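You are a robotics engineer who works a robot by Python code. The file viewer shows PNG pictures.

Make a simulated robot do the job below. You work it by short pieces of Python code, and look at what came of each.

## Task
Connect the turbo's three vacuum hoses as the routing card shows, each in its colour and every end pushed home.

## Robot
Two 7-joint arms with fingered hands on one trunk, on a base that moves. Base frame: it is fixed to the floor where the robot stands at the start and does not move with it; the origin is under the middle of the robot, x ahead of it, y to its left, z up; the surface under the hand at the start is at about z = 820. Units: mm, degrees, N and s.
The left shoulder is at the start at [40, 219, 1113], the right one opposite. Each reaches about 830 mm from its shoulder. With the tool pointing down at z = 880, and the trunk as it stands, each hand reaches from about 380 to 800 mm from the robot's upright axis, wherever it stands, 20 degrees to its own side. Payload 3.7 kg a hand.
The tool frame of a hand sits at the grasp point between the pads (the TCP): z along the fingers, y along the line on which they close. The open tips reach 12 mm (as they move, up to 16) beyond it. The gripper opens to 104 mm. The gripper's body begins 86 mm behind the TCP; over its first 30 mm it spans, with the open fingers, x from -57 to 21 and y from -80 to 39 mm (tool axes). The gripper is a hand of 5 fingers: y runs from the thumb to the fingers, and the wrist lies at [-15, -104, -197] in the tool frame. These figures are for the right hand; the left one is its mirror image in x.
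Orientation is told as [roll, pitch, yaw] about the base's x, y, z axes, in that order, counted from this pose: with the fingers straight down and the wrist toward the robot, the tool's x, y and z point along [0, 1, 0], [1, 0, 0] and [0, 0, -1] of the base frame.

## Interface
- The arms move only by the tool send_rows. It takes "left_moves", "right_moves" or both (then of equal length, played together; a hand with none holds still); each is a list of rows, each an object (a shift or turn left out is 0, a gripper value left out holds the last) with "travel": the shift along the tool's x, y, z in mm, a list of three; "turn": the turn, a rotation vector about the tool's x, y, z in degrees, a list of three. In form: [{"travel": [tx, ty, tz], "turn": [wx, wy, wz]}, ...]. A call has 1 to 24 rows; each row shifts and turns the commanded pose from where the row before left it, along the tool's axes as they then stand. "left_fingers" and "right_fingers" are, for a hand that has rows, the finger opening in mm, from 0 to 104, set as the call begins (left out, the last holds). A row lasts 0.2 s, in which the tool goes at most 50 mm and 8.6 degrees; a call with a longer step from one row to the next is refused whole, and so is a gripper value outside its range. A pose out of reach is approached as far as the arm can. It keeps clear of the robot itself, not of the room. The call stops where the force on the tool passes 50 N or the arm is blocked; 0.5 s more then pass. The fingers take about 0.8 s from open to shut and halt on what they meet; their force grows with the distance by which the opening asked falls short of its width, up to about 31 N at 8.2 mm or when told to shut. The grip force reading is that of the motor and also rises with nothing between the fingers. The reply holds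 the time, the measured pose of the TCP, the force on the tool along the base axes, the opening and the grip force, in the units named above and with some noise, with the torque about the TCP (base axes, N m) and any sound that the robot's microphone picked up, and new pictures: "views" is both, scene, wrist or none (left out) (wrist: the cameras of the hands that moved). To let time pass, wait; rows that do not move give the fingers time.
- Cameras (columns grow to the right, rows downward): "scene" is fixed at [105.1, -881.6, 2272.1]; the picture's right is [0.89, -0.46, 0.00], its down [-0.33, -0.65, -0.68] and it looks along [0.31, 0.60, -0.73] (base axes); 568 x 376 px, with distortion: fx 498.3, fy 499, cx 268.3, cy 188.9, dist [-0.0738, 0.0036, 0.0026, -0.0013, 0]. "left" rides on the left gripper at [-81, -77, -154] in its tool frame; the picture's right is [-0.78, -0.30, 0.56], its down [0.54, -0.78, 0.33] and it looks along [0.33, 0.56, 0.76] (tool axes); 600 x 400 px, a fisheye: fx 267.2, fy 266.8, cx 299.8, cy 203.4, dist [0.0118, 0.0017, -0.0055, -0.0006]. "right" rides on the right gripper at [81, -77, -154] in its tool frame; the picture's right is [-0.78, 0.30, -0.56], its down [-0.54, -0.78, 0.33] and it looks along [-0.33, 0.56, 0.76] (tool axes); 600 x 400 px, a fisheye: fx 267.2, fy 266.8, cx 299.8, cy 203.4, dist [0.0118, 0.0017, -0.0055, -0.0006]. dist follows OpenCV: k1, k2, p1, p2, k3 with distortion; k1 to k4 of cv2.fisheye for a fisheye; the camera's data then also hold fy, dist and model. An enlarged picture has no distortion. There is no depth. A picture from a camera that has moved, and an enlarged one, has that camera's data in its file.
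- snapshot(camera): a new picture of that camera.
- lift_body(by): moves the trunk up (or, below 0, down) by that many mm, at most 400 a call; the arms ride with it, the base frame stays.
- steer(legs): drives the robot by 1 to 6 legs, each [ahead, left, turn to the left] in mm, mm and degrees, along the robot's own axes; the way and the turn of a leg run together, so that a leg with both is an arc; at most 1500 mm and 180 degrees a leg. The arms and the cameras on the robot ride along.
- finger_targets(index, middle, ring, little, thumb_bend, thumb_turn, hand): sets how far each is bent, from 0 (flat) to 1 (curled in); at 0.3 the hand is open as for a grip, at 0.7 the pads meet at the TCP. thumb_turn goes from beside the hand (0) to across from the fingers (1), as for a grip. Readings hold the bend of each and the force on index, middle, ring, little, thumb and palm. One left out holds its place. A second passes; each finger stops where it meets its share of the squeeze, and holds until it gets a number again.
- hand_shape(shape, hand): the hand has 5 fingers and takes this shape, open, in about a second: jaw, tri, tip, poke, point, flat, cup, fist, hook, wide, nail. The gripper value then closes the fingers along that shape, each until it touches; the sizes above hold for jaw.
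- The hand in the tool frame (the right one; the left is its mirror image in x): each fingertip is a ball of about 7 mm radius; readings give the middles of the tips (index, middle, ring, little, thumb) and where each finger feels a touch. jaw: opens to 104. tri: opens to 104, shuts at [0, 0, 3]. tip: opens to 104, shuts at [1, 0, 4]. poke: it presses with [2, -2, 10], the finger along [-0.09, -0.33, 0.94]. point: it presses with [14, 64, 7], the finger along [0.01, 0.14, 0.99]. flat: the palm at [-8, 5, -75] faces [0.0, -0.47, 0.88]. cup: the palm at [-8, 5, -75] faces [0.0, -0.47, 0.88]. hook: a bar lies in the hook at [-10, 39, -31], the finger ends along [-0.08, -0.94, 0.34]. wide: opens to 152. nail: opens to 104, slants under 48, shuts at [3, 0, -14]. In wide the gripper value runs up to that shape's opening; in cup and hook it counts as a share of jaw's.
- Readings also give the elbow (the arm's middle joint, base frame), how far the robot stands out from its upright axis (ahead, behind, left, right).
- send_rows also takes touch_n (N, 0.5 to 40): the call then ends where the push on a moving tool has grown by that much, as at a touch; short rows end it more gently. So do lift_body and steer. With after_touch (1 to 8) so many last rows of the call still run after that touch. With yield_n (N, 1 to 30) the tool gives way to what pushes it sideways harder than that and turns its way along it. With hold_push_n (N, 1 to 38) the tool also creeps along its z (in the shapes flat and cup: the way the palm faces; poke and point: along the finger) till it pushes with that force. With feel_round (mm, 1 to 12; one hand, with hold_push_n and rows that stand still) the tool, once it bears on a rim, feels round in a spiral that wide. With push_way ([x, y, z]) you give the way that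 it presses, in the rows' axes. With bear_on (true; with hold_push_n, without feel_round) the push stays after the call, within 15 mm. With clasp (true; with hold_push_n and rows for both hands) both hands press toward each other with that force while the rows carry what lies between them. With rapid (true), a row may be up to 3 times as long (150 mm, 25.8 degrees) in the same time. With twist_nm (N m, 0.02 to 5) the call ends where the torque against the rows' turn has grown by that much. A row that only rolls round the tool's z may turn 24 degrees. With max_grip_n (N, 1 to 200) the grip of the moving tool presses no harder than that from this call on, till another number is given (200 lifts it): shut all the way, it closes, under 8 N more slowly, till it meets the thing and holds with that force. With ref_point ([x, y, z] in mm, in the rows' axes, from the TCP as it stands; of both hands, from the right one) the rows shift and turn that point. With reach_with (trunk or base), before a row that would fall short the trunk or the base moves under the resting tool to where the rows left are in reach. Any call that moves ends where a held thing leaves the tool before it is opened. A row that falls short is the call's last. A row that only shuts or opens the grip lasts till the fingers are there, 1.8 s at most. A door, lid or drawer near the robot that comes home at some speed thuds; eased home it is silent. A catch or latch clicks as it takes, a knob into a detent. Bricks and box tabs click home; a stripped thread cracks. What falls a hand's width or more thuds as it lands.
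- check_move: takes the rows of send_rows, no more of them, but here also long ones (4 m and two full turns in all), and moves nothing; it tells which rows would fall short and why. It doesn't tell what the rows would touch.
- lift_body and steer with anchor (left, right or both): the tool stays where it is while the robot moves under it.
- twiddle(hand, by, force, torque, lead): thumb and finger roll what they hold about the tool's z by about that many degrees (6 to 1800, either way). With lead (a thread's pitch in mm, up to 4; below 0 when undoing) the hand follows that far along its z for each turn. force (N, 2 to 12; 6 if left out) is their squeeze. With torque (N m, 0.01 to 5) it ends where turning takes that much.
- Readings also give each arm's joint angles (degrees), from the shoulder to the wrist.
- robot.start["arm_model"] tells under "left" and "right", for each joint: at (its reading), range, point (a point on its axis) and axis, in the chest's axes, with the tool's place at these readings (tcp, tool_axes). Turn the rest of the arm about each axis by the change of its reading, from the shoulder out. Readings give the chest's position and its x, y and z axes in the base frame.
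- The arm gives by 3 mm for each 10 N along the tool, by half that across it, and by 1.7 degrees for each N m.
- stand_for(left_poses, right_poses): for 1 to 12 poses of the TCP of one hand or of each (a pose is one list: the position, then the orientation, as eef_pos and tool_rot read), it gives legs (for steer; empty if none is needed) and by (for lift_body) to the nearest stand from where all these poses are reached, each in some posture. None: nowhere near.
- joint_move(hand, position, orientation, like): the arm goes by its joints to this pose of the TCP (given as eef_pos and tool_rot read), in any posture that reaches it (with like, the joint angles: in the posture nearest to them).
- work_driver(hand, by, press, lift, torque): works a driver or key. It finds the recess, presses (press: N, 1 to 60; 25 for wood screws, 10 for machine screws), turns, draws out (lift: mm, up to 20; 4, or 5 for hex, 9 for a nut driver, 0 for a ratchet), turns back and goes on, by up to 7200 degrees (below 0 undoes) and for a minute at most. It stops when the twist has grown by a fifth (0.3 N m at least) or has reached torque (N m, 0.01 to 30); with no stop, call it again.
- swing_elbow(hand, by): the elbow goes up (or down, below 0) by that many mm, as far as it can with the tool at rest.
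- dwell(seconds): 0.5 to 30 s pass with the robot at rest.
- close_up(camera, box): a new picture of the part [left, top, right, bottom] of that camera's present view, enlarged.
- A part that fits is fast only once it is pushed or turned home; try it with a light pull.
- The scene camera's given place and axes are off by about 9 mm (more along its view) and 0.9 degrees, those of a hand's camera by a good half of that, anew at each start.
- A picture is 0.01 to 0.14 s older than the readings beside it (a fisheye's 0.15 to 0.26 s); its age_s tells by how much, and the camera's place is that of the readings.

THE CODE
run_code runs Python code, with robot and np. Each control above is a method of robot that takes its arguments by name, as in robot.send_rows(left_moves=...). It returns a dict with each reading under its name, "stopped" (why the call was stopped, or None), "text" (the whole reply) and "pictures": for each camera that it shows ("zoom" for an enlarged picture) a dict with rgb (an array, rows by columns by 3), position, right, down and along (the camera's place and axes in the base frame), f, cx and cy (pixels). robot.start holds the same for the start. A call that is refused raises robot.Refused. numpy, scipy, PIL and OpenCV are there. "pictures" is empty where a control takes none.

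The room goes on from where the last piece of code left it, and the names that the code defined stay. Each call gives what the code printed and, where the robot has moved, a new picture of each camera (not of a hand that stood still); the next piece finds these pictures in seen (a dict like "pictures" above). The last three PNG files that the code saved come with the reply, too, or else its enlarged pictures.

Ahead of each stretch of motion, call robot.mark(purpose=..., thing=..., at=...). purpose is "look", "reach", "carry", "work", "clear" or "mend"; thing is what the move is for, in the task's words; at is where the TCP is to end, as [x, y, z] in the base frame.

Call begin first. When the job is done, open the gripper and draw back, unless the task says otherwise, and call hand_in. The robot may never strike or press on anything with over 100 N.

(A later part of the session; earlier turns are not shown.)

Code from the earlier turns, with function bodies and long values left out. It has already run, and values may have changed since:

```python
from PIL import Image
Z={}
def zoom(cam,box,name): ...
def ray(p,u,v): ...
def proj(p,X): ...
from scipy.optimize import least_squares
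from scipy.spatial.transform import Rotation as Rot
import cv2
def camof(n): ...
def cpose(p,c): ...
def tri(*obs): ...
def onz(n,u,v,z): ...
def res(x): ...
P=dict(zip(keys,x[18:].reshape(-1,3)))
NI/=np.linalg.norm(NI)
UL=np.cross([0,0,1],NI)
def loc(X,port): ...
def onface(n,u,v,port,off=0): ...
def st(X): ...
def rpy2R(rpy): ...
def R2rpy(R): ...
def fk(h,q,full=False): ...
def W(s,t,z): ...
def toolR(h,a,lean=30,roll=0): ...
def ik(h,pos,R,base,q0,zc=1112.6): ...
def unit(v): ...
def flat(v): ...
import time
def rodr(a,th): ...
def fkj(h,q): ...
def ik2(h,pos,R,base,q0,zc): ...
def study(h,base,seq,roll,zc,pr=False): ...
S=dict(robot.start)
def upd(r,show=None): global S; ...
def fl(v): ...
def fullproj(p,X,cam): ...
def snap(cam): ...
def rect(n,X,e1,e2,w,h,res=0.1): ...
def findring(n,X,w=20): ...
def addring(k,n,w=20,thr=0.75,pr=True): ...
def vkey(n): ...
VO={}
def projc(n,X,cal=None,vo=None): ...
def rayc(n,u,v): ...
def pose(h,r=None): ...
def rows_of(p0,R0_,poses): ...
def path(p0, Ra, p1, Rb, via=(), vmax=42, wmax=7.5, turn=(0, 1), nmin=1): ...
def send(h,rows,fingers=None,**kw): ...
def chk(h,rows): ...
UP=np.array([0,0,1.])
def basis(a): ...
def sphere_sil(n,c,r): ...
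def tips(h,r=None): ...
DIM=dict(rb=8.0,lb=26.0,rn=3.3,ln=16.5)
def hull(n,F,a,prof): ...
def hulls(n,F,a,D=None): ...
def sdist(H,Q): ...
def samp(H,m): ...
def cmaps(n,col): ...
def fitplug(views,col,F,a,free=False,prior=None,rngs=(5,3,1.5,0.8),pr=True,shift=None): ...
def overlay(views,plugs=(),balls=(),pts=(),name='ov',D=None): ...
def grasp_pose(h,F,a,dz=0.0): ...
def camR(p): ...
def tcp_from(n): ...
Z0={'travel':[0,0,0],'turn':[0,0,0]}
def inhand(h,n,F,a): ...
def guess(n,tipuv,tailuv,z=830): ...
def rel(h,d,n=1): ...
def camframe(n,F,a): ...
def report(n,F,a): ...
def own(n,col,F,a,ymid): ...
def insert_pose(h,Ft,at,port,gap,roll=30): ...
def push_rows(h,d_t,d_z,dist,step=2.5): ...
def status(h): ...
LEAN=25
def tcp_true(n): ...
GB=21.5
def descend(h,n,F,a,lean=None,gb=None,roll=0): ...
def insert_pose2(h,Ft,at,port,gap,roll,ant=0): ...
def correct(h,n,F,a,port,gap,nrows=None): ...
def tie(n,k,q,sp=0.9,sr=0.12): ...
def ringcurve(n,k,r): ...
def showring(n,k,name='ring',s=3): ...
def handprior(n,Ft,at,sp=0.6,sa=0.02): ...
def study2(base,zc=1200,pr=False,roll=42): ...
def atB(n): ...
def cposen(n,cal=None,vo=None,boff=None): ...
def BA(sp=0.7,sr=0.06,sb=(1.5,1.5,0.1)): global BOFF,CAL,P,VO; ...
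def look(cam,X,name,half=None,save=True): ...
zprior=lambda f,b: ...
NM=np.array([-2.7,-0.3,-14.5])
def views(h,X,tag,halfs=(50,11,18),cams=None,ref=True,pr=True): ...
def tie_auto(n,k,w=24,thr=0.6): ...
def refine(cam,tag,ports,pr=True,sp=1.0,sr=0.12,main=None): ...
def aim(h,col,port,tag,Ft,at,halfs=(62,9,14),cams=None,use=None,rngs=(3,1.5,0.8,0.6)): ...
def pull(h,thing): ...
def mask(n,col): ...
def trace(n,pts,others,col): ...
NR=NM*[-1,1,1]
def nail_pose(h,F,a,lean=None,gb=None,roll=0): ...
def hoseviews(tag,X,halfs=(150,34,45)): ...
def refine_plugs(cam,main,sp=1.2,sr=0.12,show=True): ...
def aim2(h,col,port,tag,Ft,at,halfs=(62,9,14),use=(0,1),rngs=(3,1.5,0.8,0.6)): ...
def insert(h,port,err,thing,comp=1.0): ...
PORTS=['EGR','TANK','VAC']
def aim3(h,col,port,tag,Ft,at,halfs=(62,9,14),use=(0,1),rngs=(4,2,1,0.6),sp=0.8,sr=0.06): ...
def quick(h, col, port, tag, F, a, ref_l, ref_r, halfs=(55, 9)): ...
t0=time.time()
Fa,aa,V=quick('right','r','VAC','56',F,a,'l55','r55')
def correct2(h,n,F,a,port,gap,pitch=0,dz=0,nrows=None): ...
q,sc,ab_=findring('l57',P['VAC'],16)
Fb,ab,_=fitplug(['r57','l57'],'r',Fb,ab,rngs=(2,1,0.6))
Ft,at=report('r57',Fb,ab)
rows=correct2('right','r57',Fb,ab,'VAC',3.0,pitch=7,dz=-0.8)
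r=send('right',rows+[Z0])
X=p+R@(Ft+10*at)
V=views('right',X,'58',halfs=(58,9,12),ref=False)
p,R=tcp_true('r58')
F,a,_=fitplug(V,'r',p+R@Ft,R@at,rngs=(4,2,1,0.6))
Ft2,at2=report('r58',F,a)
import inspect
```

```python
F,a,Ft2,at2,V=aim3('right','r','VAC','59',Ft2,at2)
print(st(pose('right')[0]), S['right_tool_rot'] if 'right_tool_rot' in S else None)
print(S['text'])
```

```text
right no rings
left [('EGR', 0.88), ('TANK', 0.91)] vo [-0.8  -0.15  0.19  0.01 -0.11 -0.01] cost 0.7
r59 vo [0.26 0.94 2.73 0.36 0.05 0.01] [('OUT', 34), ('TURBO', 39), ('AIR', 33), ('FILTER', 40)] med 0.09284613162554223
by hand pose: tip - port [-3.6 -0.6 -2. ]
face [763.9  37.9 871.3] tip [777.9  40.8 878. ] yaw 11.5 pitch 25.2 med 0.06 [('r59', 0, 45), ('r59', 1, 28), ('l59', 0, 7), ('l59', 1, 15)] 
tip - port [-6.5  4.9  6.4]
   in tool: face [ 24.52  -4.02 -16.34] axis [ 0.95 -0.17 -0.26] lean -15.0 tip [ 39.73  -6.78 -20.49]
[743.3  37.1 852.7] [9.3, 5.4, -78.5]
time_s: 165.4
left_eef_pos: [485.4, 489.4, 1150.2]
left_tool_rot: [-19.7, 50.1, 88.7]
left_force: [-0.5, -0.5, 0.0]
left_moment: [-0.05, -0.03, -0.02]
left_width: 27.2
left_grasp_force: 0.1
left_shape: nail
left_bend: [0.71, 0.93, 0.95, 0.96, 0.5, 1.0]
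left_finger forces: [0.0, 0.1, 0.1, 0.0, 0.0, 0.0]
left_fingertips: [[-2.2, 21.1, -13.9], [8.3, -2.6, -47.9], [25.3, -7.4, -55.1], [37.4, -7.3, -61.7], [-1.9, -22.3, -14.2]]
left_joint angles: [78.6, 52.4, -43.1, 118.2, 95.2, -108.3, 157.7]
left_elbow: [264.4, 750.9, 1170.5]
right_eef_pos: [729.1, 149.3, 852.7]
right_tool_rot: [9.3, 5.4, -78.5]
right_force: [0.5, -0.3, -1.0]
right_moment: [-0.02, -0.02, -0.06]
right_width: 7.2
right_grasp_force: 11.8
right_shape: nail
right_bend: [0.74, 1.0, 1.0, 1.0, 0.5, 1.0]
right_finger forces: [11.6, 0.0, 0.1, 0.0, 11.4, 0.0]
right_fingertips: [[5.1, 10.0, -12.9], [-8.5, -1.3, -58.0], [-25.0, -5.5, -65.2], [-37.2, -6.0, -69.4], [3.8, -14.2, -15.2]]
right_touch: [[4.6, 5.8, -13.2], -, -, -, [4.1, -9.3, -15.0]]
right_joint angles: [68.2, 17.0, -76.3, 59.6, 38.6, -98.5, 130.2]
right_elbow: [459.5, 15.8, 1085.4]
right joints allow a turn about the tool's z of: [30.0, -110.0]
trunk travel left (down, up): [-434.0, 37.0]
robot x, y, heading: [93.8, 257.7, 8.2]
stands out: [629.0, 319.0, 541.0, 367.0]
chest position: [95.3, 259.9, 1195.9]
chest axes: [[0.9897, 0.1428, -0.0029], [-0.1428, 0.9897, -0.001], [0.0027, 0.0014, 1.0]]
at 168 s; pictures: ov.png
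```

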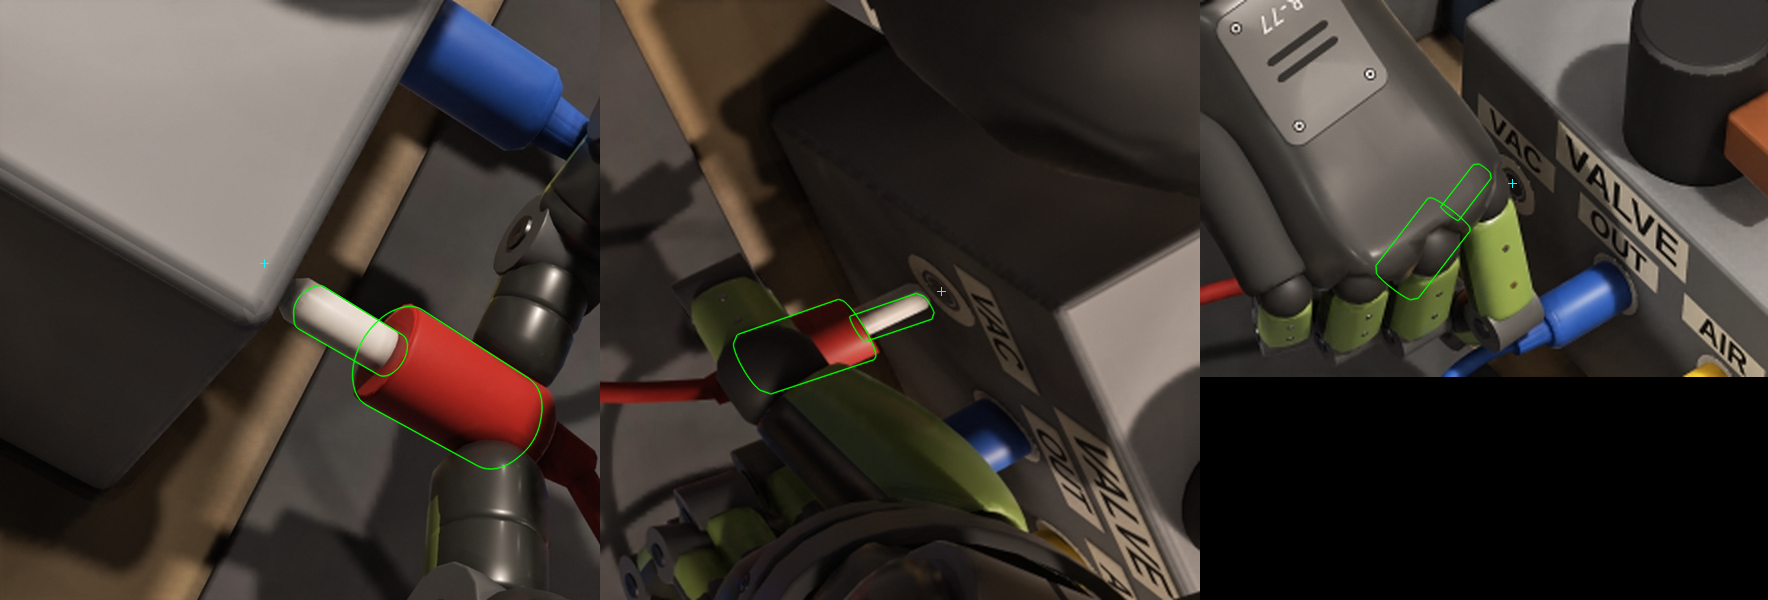

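```python
r=robot.snapshot('right')
print(r['text'][:1500])
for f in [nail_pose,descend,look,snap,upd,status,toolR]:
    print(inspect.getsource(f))
print(NR,NM)
from PIL import Image
Image.fromarray(r['pictures']['right']['rgb']).resize((1200,800)).save('q.png')
```

```text
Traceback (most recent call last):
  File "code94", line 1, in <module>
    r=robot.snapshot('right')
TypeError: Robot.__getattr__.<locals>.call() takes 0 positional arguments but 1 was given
at 168 s; pictures: none, as the robot has not moved
```

```python
r=robot.snapshot(camera='right')
print(r['text'][:1500])
print(NR,NM)
from PIL import Image
Image.fromarray(r['pictures']['right']['rgb']).resize((1200,800)).save('q.png')
```

```text
taken
[  2.7  -0.3 -14.5] [ -2.7  -0.3 -14.5]
at 168 s; pictures: q.png
```

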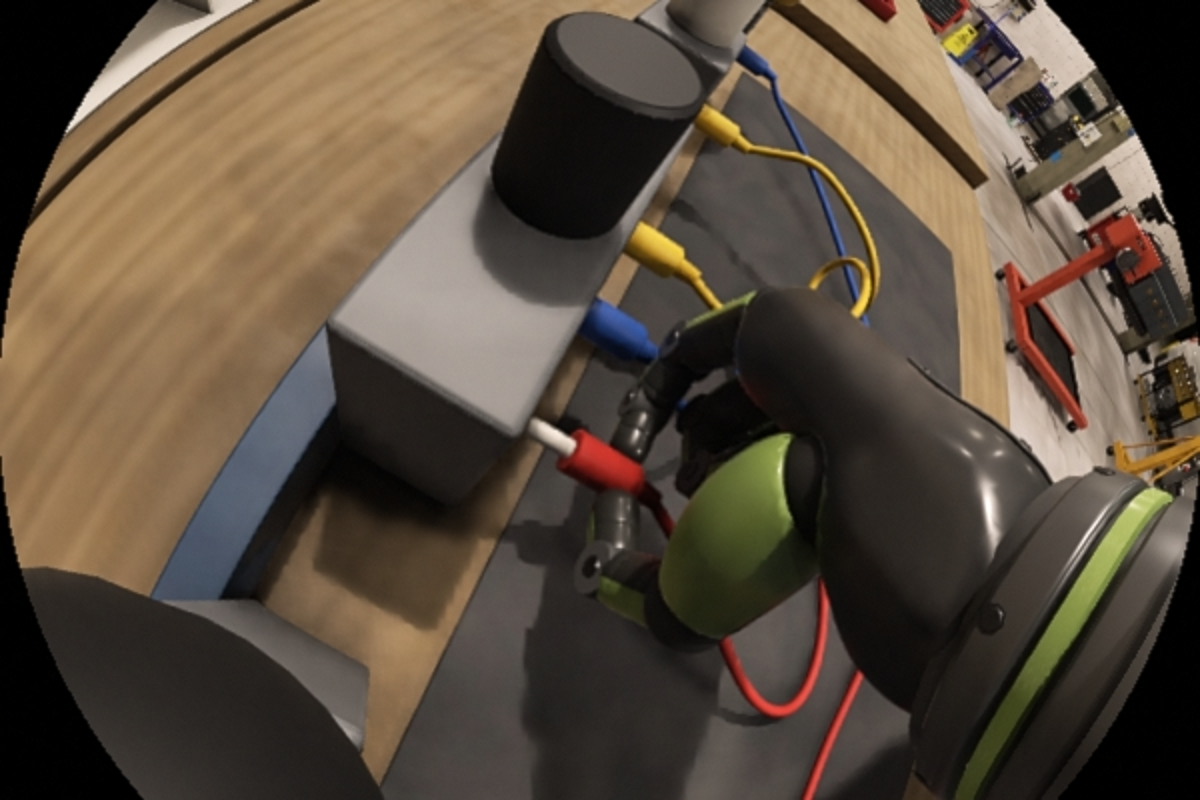

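```python
F,a,Ft3,at3,V=aim3('right','r','VAC','60',Ft2,at2,halfs=(62,9,14))
print(GB,LEAN,DIM)
r=robot.snapshot(camera='left');print({k:v for k,v in r.items() if k!='pictures'})
```

```text
right no rings
left [('EGR', 0.88), ('TANK', 0.91)] vo [-0.81 -0.15  0.18  0.01 -0.11 -0.01] cost 0.8
by hand pose: tip - port [-6.5  4.9  6.4]
face [763.3  36.1 867.3] tip [777.9  38.5 872.9] yaw 9.6 pitch 20.9 med 0.11 [('r60', 0, 47), ('r60', 1, 29), ('l60', 0, 3), ('l60', 1, 21)] 
tip - port [-6.5  2.7  1.3]
   in tool: face [ 23.24  -1.84 -12.66] axis [ 0.97 -0.14 -0.19] lean -10.9 tip [ 38.79  -4.09 -15.68]
21.5 25 {'rb': 7.4, 'lb': 25.65, 'rn': 3.12, 'ln': 15.85}
{'stopped': None, 'text': 'taken', 'taken': ''}
at 168 s; pictures: ov.png
```

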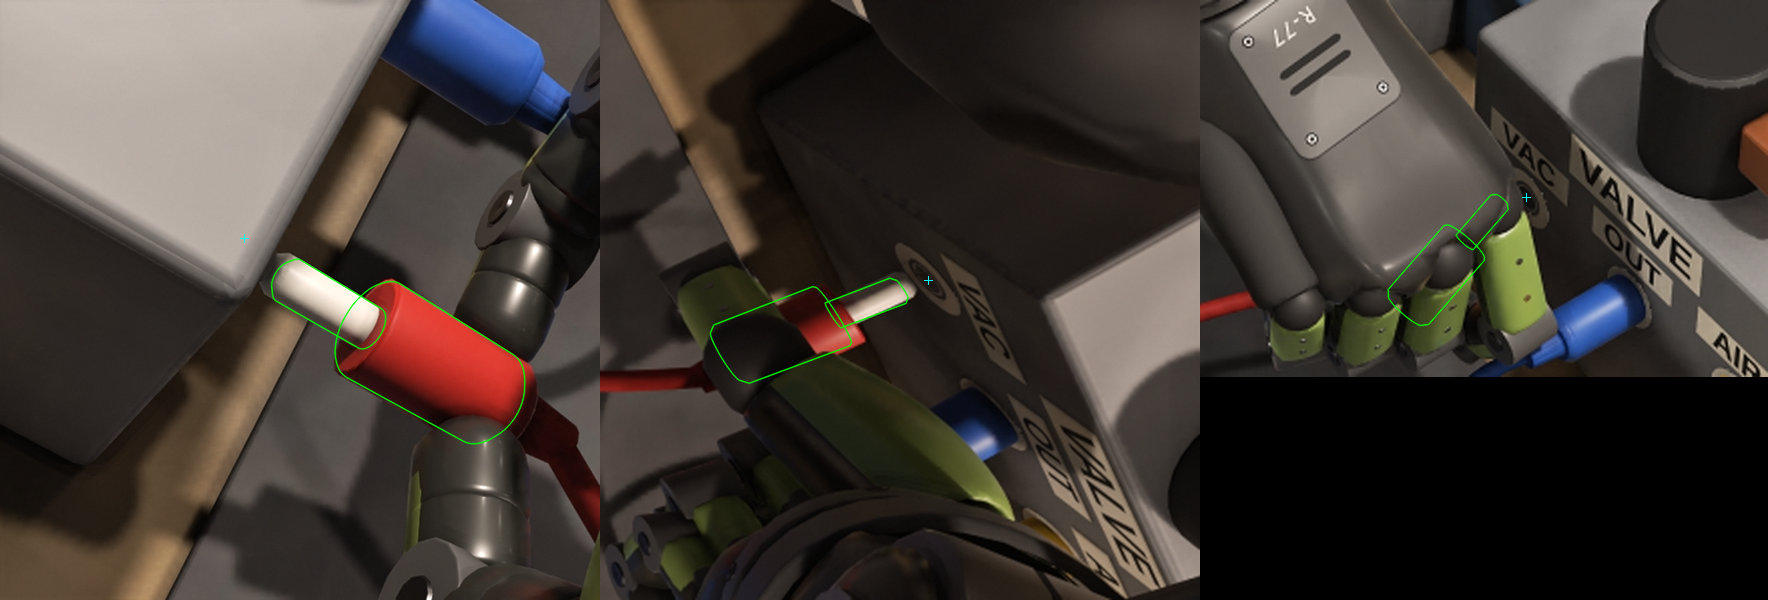

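```python
Ft58=np.array([25.1,-1.4,-13.35]);at58=unit([1,.06,.07])
def ov2(views_,plugs,name):
    overlay(views_,plugs,pts=[P['VAC']],name=name)
p,R=tcp_true('r60');Fo,ao=p+R@Ft58,R@at58
ov2(['r58','l58'],[(Fo,ao)],'a.png')
ov2(['r60','l60'],[(Fo,ao)],'b.png')
```

```text
at 168 s; pictures: a.png.png, b.png.png
```

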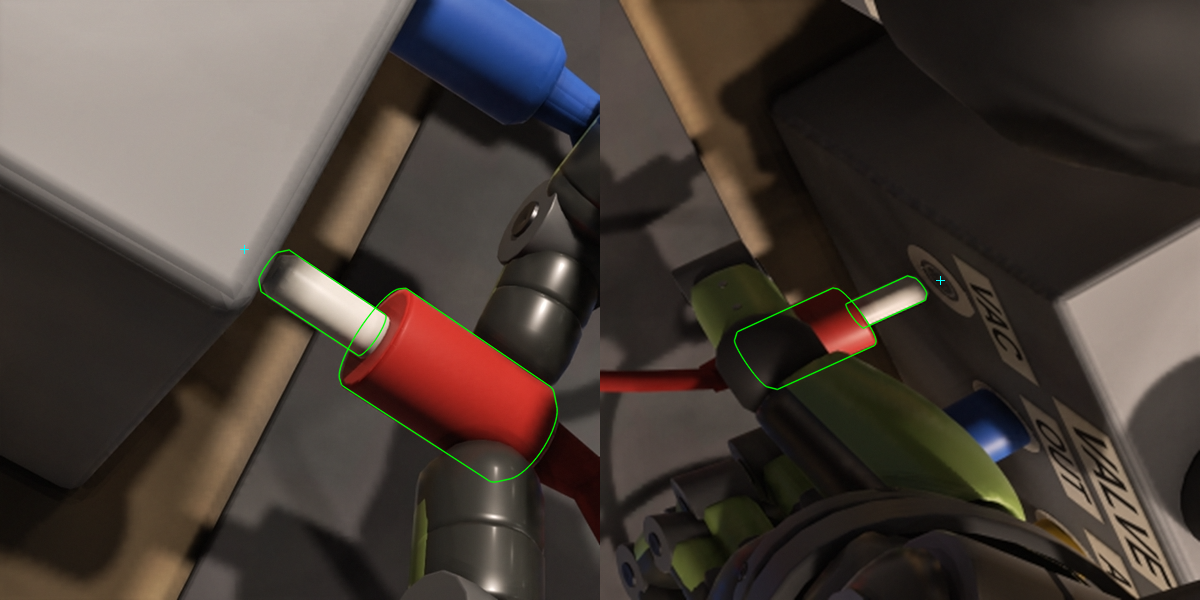

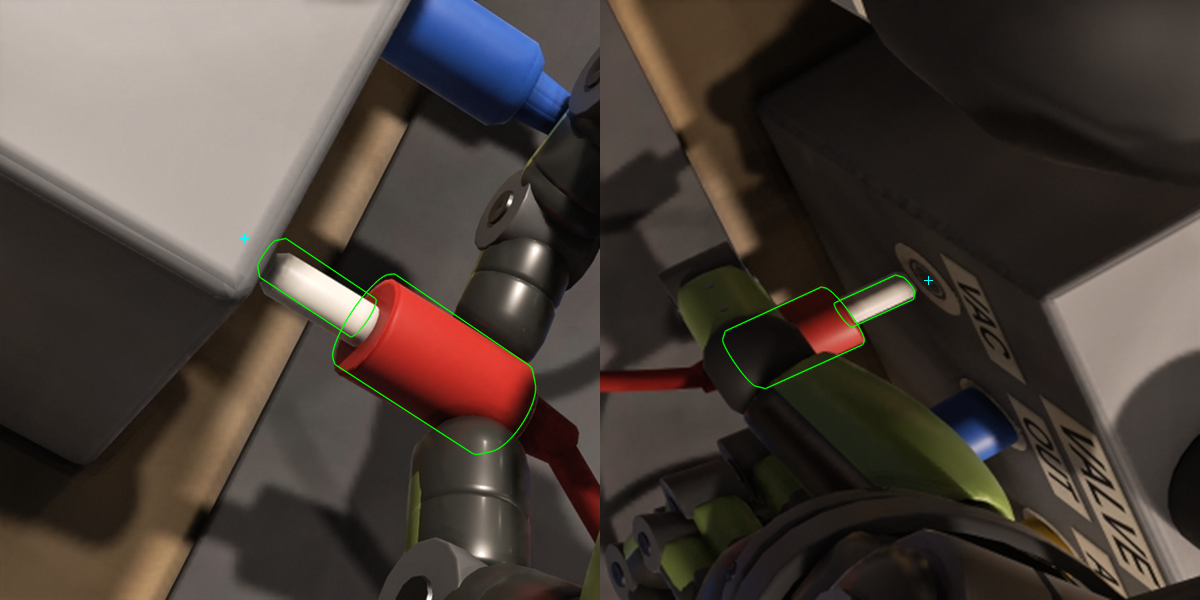

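```python
def crop(n,box,k,gain=1.0,plugs=(),pts=()):
    im=Z[n]['rgb'][box[1]:box[3],box[0]:box[2]].astype(np.float32)
    im=np.clip(255*(im/255)**(1/gain),0,255).astype(np.uint8)
    im=cv2.resize(im,None,fx=k,fy=k,interpolation=cv2.INTER_CUBIC)
    tr=lambda q:(np.array(q)-box[:2]+0.5)*k-0.5
    for F,a in plugs:
        for H in hulls(n,F,a,None): cv2.polylines(im,[np.round(tr(H)*16).astype(np.int32)],True,(0,255,0),1,cv2.LINE_AA,4)
    for X in pts: cv2.drawMarker(im,tuple(int(v) for v in np.round(tr(projc(n,X)))),(0,255,255),cv2.MARKER_CROSS,15,1)
    return im
A=crop('r60',(230,200,600,500),2.5,1.6);B=crop('l60',(150,220,400,400),750/180,1.6)
Image.fromarray(np.hstack([A,B[:750]])).save('c.png')
print(st(cposen('r60')[0]),st(cposen('l60')[0]))
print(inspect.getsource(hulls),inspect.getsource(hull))
```

```text
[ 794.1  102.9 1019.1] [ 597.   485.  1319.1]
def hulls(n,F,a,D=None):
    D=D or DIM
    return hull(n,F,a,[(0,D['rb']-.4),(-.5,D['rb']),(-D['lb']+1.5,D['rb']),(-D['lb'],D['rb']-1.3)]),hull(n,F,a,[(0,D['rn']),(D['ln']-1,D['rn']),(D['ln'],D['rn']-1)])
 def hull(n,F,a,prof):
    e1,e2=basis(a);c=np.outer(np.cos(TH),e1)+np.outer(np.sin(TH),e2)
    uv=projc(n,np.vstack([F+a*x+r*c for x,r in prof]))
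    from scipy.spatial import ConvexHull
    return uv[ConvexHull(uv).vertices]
at 168 s; pictures: c.png
```

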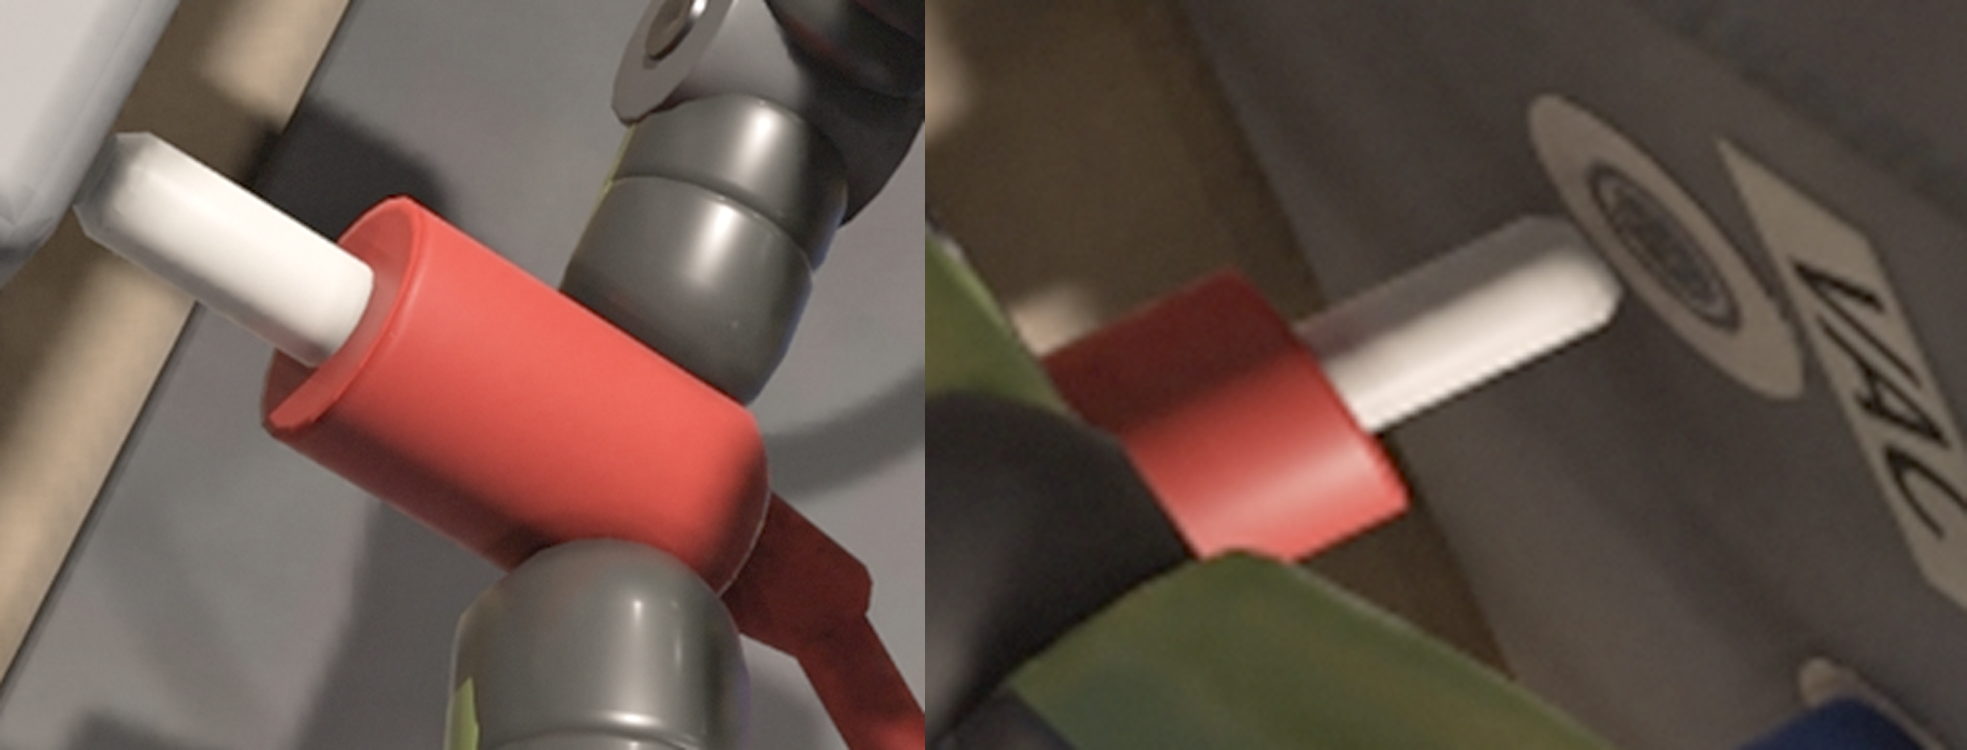

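```python
def manfit(E,F,a,prior=None):
    a=unit(a);e1,e2=basis(a)
    un=lambda x:(F+x[:3],unit(a+np.radians(x[3])*e1+np.radians(x[4])*e2))
    def res(x):
        f,b=un(x);r=[]
        for n,j,q in E:
            sc=np.linalg.norm(projc(n,f+basis(unit(f-cposen(n)[0]))[0])-projc(n,f))
            r.append(sdist(hulls(n,f,b)[j],q)/sc/0.15)
        if prior:r.append(np.array(prior(f,b)))
        return np.concatenate(r)
    s=least_squares(res,np.zeros(5),loss='soft_l1');f,b=un(s.x)
    print('face',st(f),'tip',st(f+16*b),'yaw %.1f pitch %.1f'%(np.degrees(np.arctan2(b@UL,b@NI)),np.degrees(np.arcsin(b[2]))),'rms',np.sqrt(np.mean(s.fun**2))*.15)
    return f,b
tr=lambda q:(np.array(q,float)+.5)/2.5-.5+[230,200]
tl=lambda q:(np.array(q,float)-[925,0]+.5)/(750/180)-.5+[150,220]
E=[('r60',1,tr([(150,133),(250,191),(360,259),(90,237),(200,302),(305,362),(115,133),(75,208),(92,170)])),
('r60',0,tr([(412,199),(560,290),(750,408),(390,198),(340,243),(275,355),(262,408),(272,435),(380,500),(500,570),(768,470),(755,545)])),
('l60',1,tl([(1310,318),(1420,266),(1525,215),(1565,218),(1595,255),(1621,292),(1610,322),(1500,374),(1390,427)])),
('l60',0,tl([(1045,357),(1140,310),(1230,268),(1385,455),(1408,500),(1295,563)]))]
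F,a=manfit(E,Fo,ao);print(st(F+16*a)-st(P['VAC']));Ft2,at2=report('r60',F,a)
A=crop('r60',(230,200,600,500),2.5,1.6,[(F,a)],[P['VAC']]);B=crop('l60',(150,220,400,400),750/180,1.6,[(F,a)],[P['VAC']])
Image.fromarray(np.hstack([A,B[:750]])).save('c.png')
print(VO.get(vkey('r60')),VO.get(vkey('r58')),vkey('r60'),vkey('r58'))
```

```text
face [764.8  37.3 869.8] tip [780.6  38.  871.7] yaw 2.4 pitch 7.0 rms 0.2709545030023825
[-4.   2.1  0. ]
   in tool: face [ 25.13  -3.2  -14.79] axis [ 1.   -0.    0.04] lean 2.5 tip [ 41.12  -3.26 -14.1 ]
[0.26 0.94 2.73 0.36 0.05 0.01] [0.37 0.91 2.56 0.39 0.03 0.01] ('right', np.float64(771.1), np.float64(220.7), np.float64(1024.6)) ('right', np.float64(771.3), np.float64(220.8), np.float64(1024.5))
at 168 s; pictures: c.png
```

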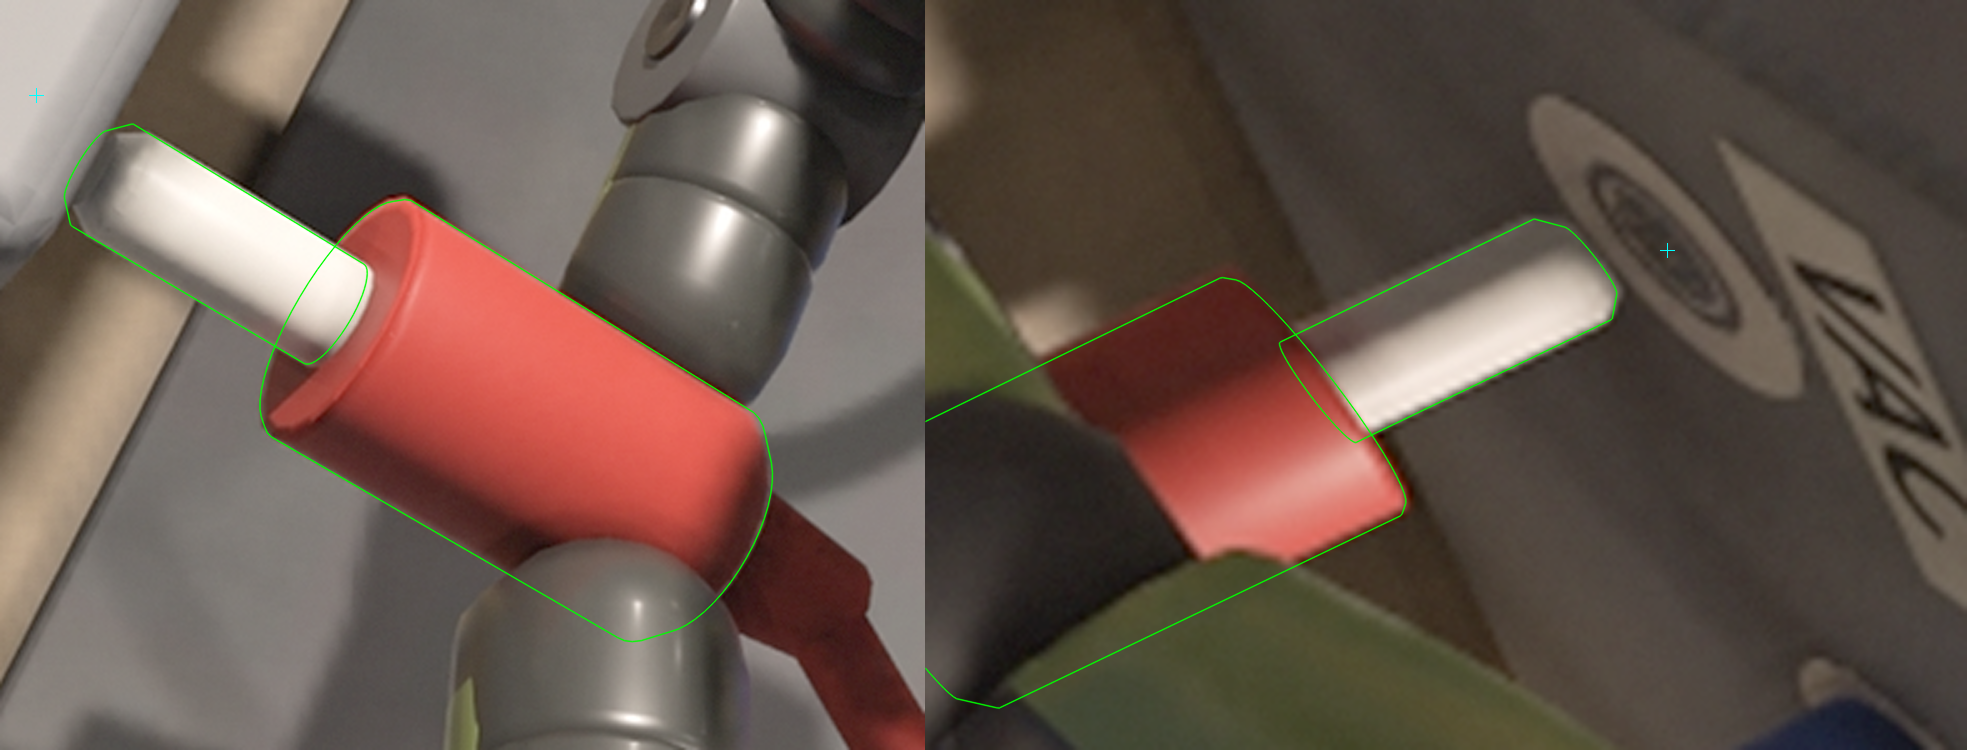

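```python
p,R=tcp_true('r60');pin=p+R@np.array([4.35,-2.65,-14.8])
rim=tr([(418,215),(415,260),(395,310),(360,365),(320,410),(290,428)])
def prior(f,b,w=1):
    d=pin-f;d=d-(d@b)*b
    H=hull('r60',f,b,[(0,7.15),(0.001,7.15)]);sc=np.linalg.norm(projc('r60',f+basis(unit(f-cposen('r60')[0]))[0])-projc('r60',f))
    return np.concatenate([w*d/0.25,sdist(H,rim)/sc/0.15])
for EE,w in [(E,0),(E,1),(E[:2],1)]:
    F,a=manfit(EE,Fo,ao,lambda f,b:prior(f,b,w));print('   ',st(F+16*a)-st(P['VAC']));report('r60',F,a)
    if EE is E and w==1:Fb,ab=F,a
A=crop('r60',(230,200,600,500),2.5,1.6,[(F,a)],[P['VAC']]);B=crop('l60',(150,220,400,400),750/180,1.6,[(F,a)],[P['VAC']])
Image.fromarray(np.hstack([A,B[:750]])).save('c.png')
```

```text
face [764.6  37.4 869.9] tip [780.4  38.3 872.3] yaw 3.2 pitch 8.4 rms 0.263721941337225
    [-4.2  2.4  0.6]
   in tool: face [ 24.98  -3.29 -14.93] axis [ 1.   -0.02  0.02] lean 1.1 tip [ 40.98  -3.6  -14.61]
face [764.6  37.3 869.8] tip [780.4  38.2 872.2] yaw 3.4 pitch 8.8 rms 0.27052165924664767
    [-4.2  2.3  0.5]
   in tool: face [ 24.94  -3.2  -14.8 ] axis [ 1.   -0.02  0.01] lean 0.7 tip [ 40.93  -3.57 -14.6 ]
face [764.4  37.1 869.6] tip [780.2  38.  872.1] yaw 3.2 pitch 9.0 rms 0.12670856917951615
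    [-4.4  2.1  0.4]
   in tool: face [ 24.73  -3.03 -14.67] axis [ 1.   -0.02  0.01] lean 0.5 tip [ 40.73  -3.36 -14.52]
at 168 s; pictures: c.png
```

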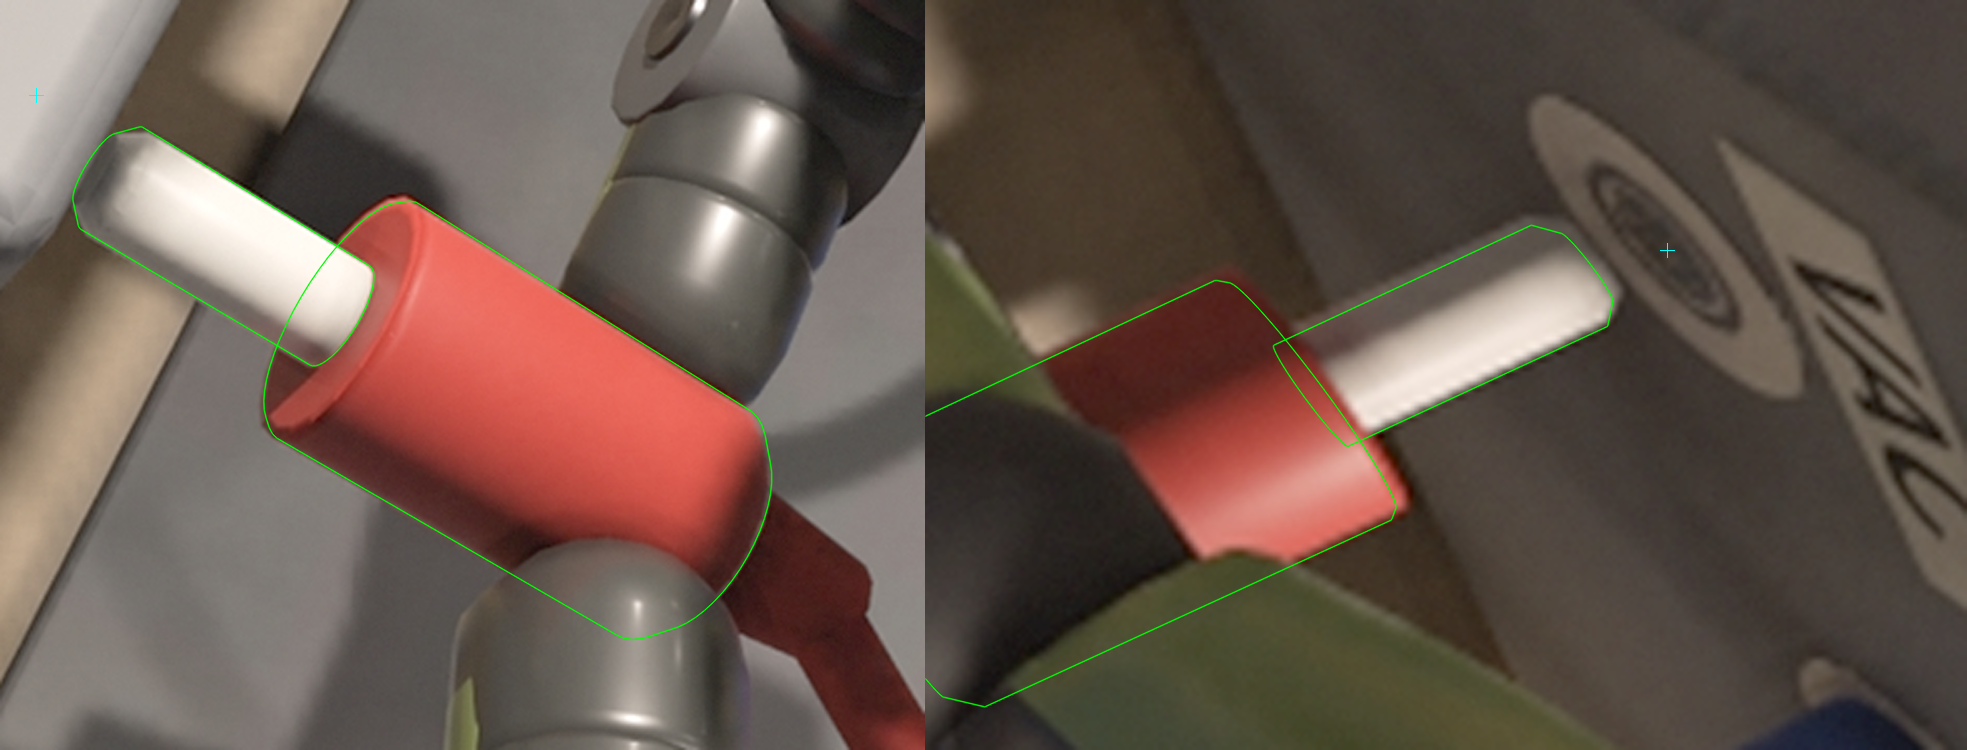

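```python
h='right';Ft2,at2=camframe('r60',Fb,ab)
robot.mark(purpose='work',thing='red hose end into VALVE VAC',at=fl(pose(h)[0]+NI*20+UP*5))
s0=st(pose(h)[0])
r=send(h,rel(h,NI*1.2-UL*2.4-UP*0.8)+rel(h,NI*6.5,3),touch_n=4);status(h);print('went',st(pose(h)[0])-s0)
if not r['stopped'] and st(r[h+'_force'])[0]>-3:
    r=send(h,rel(h,NI*3.5+UL*2.1+UP*5.6,4),touch_n=7);status(h);print('went',st(pose(h)[0])-s0)
p,R=pose(h);V=views(h,p+R@(Ft2+12*at2),'61',halfs=(62,9,14),ref=False)
overlay(V,[(P['VAC']-NI*9,NI)],pts=[P['VAC']])
```

```text
t 169.6 stopped stopped in row 4 (right hand): the force on the tool changed by as much as was asked; the commanded pose now lies on the row's line, as far along as the tool got | pos [732.7 148.9 851.5] st [746.8  36.2 851.5] rot [9.3, 5.2, -78.5] F [0.6, 2.0, 1.0] w 6.3 g 16.0 ff [16.8, 0.0, 0.1, 0.1, 16.1, 0.0] q [68.4, 16.6, -76.3, 58.3, 38.2, -97.9, 129.5] el [ 458.8  -53.3 1086.2]
F st [0.9 1.9 1. ] M [-0.12, -0.01, -0.01] [2.3, 10.1, -13.2] [3.2, -13.6, -15.8] [[3.3, 5.9, -13.6], None, None, None, [2.9, -8.6, -15.0]] []
went [ 3.5 -0.9 -1.2]
at 170 s; pictures: scene, right, ov.png
```

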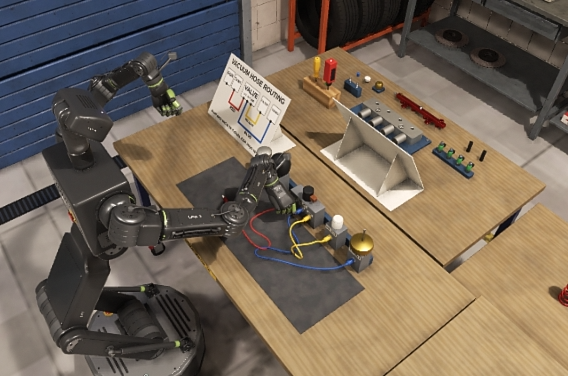

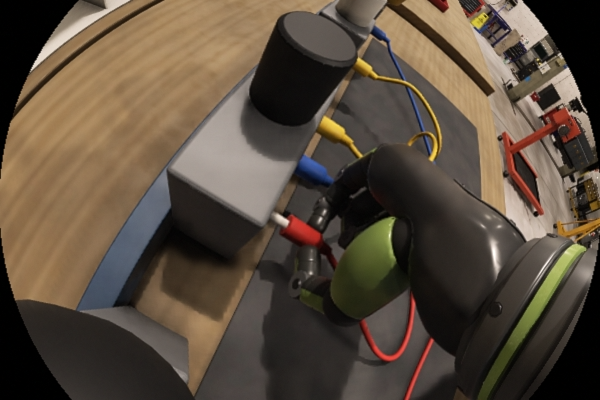

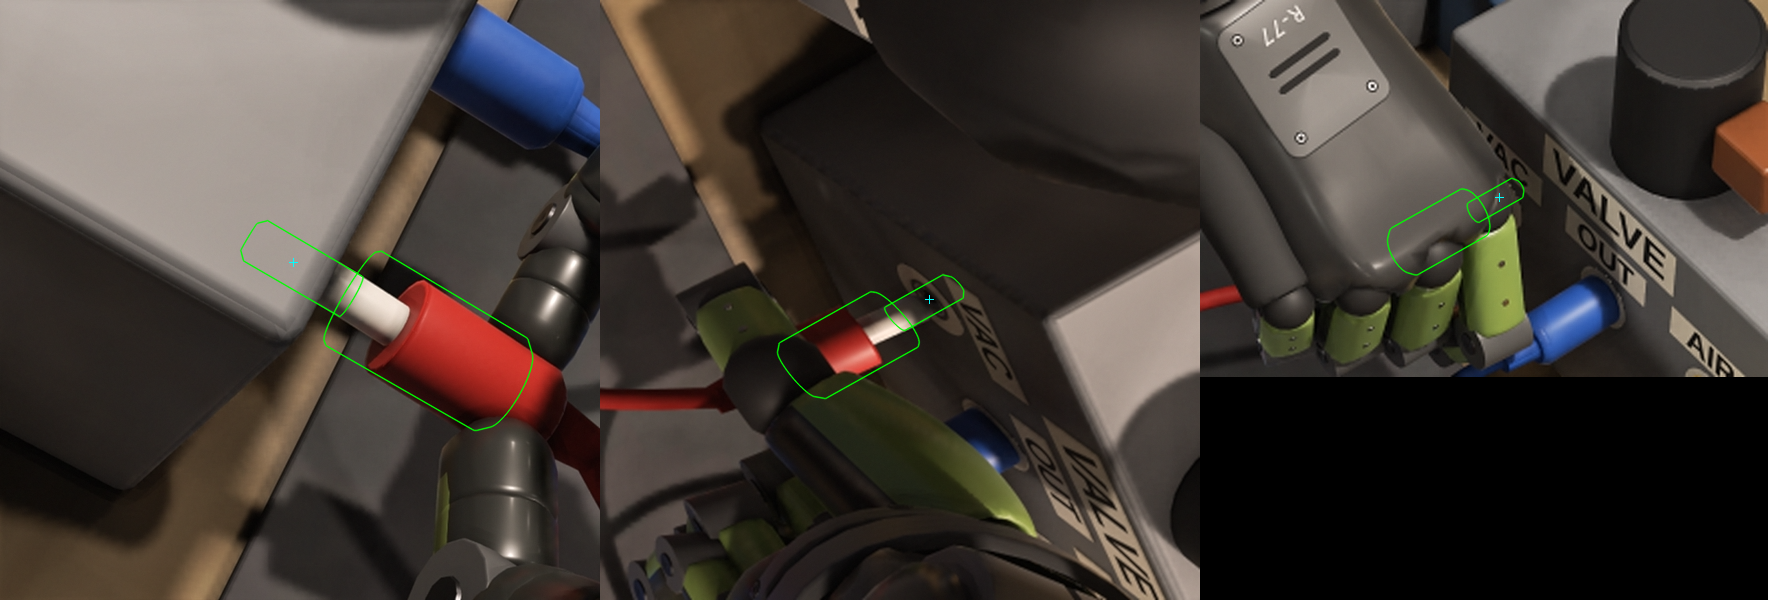

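```python
print(S['text'][:400])
refine_plugs('right','r61',sp=0.8,sr=0.06,show=False);refine('left','61',PORTS,pr=True,sp=1.0)
A=crop('r61',(230,200,600,500),2.5,1.6,[],[P['VAC']]);B=crop('l61',(150,220,400,400),750/180,1.6,[],[P['VAC']])
Image.fromarray(np.hstack([A,B[:750]])).save('c.png')
X=P['OUT']-NI*30+UL*8
snap('right');look('right',X,'rk',half=50,save=False);snap('scene');look('scene',X,'sk',half=9,save=False);snap('left');look('left',X,'lk',half=9,save=False)
g=lambda n:np.pad(crop(n,(0,0,600,600),1,1.6),((0,600-Z[n]['rgb'].shape[0]),(0,0),(0,0)))
Image.fromarray(np.hstack([g('rk'),g('lk'),g('sk')])).save('d.png')
```

```text
time_s: 169.6
left_eef_pos: [485.4, 489.4, 1150.1]
left_tool_rot: [-19.7, 50.1, 88.7]
left_force: [0.7, 0.4, 0.4]
left_moment: [0.02, 0.02, 0.01]
left_width: 27.2
left_grasp_force: 0.1
left_shape: nail
left_bend: [0.71, 0.93, 0.95, 0.96, 0.5, 1.0]
left_finger forces: [0.0, 0.0, 0.0, 0.1, 0.1, 0.0]
left_fingertips: [[-2.2, 21.1, -13.9], [8.3, -2.6, -47.9], [25.3, -7.4, -55.1], [37.4, -7.3, -61.7], 
r61 vo [ 0.02  1.13  2.79  0.34  0.19 -0.  ] [('OUT', 29), ('TURBO', 38), ('AIR', 34), ('FILTER', 39)] med 0.08473041187247041
left [('EGR', 0.88), ('TANK', 0.91), ('VAC', 0.8)] vo [-1.25 -0.27  0.03 -0.01 -0.08 -0.02] cost 1.0
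at 173 s; pictures: c.png, d.png
```

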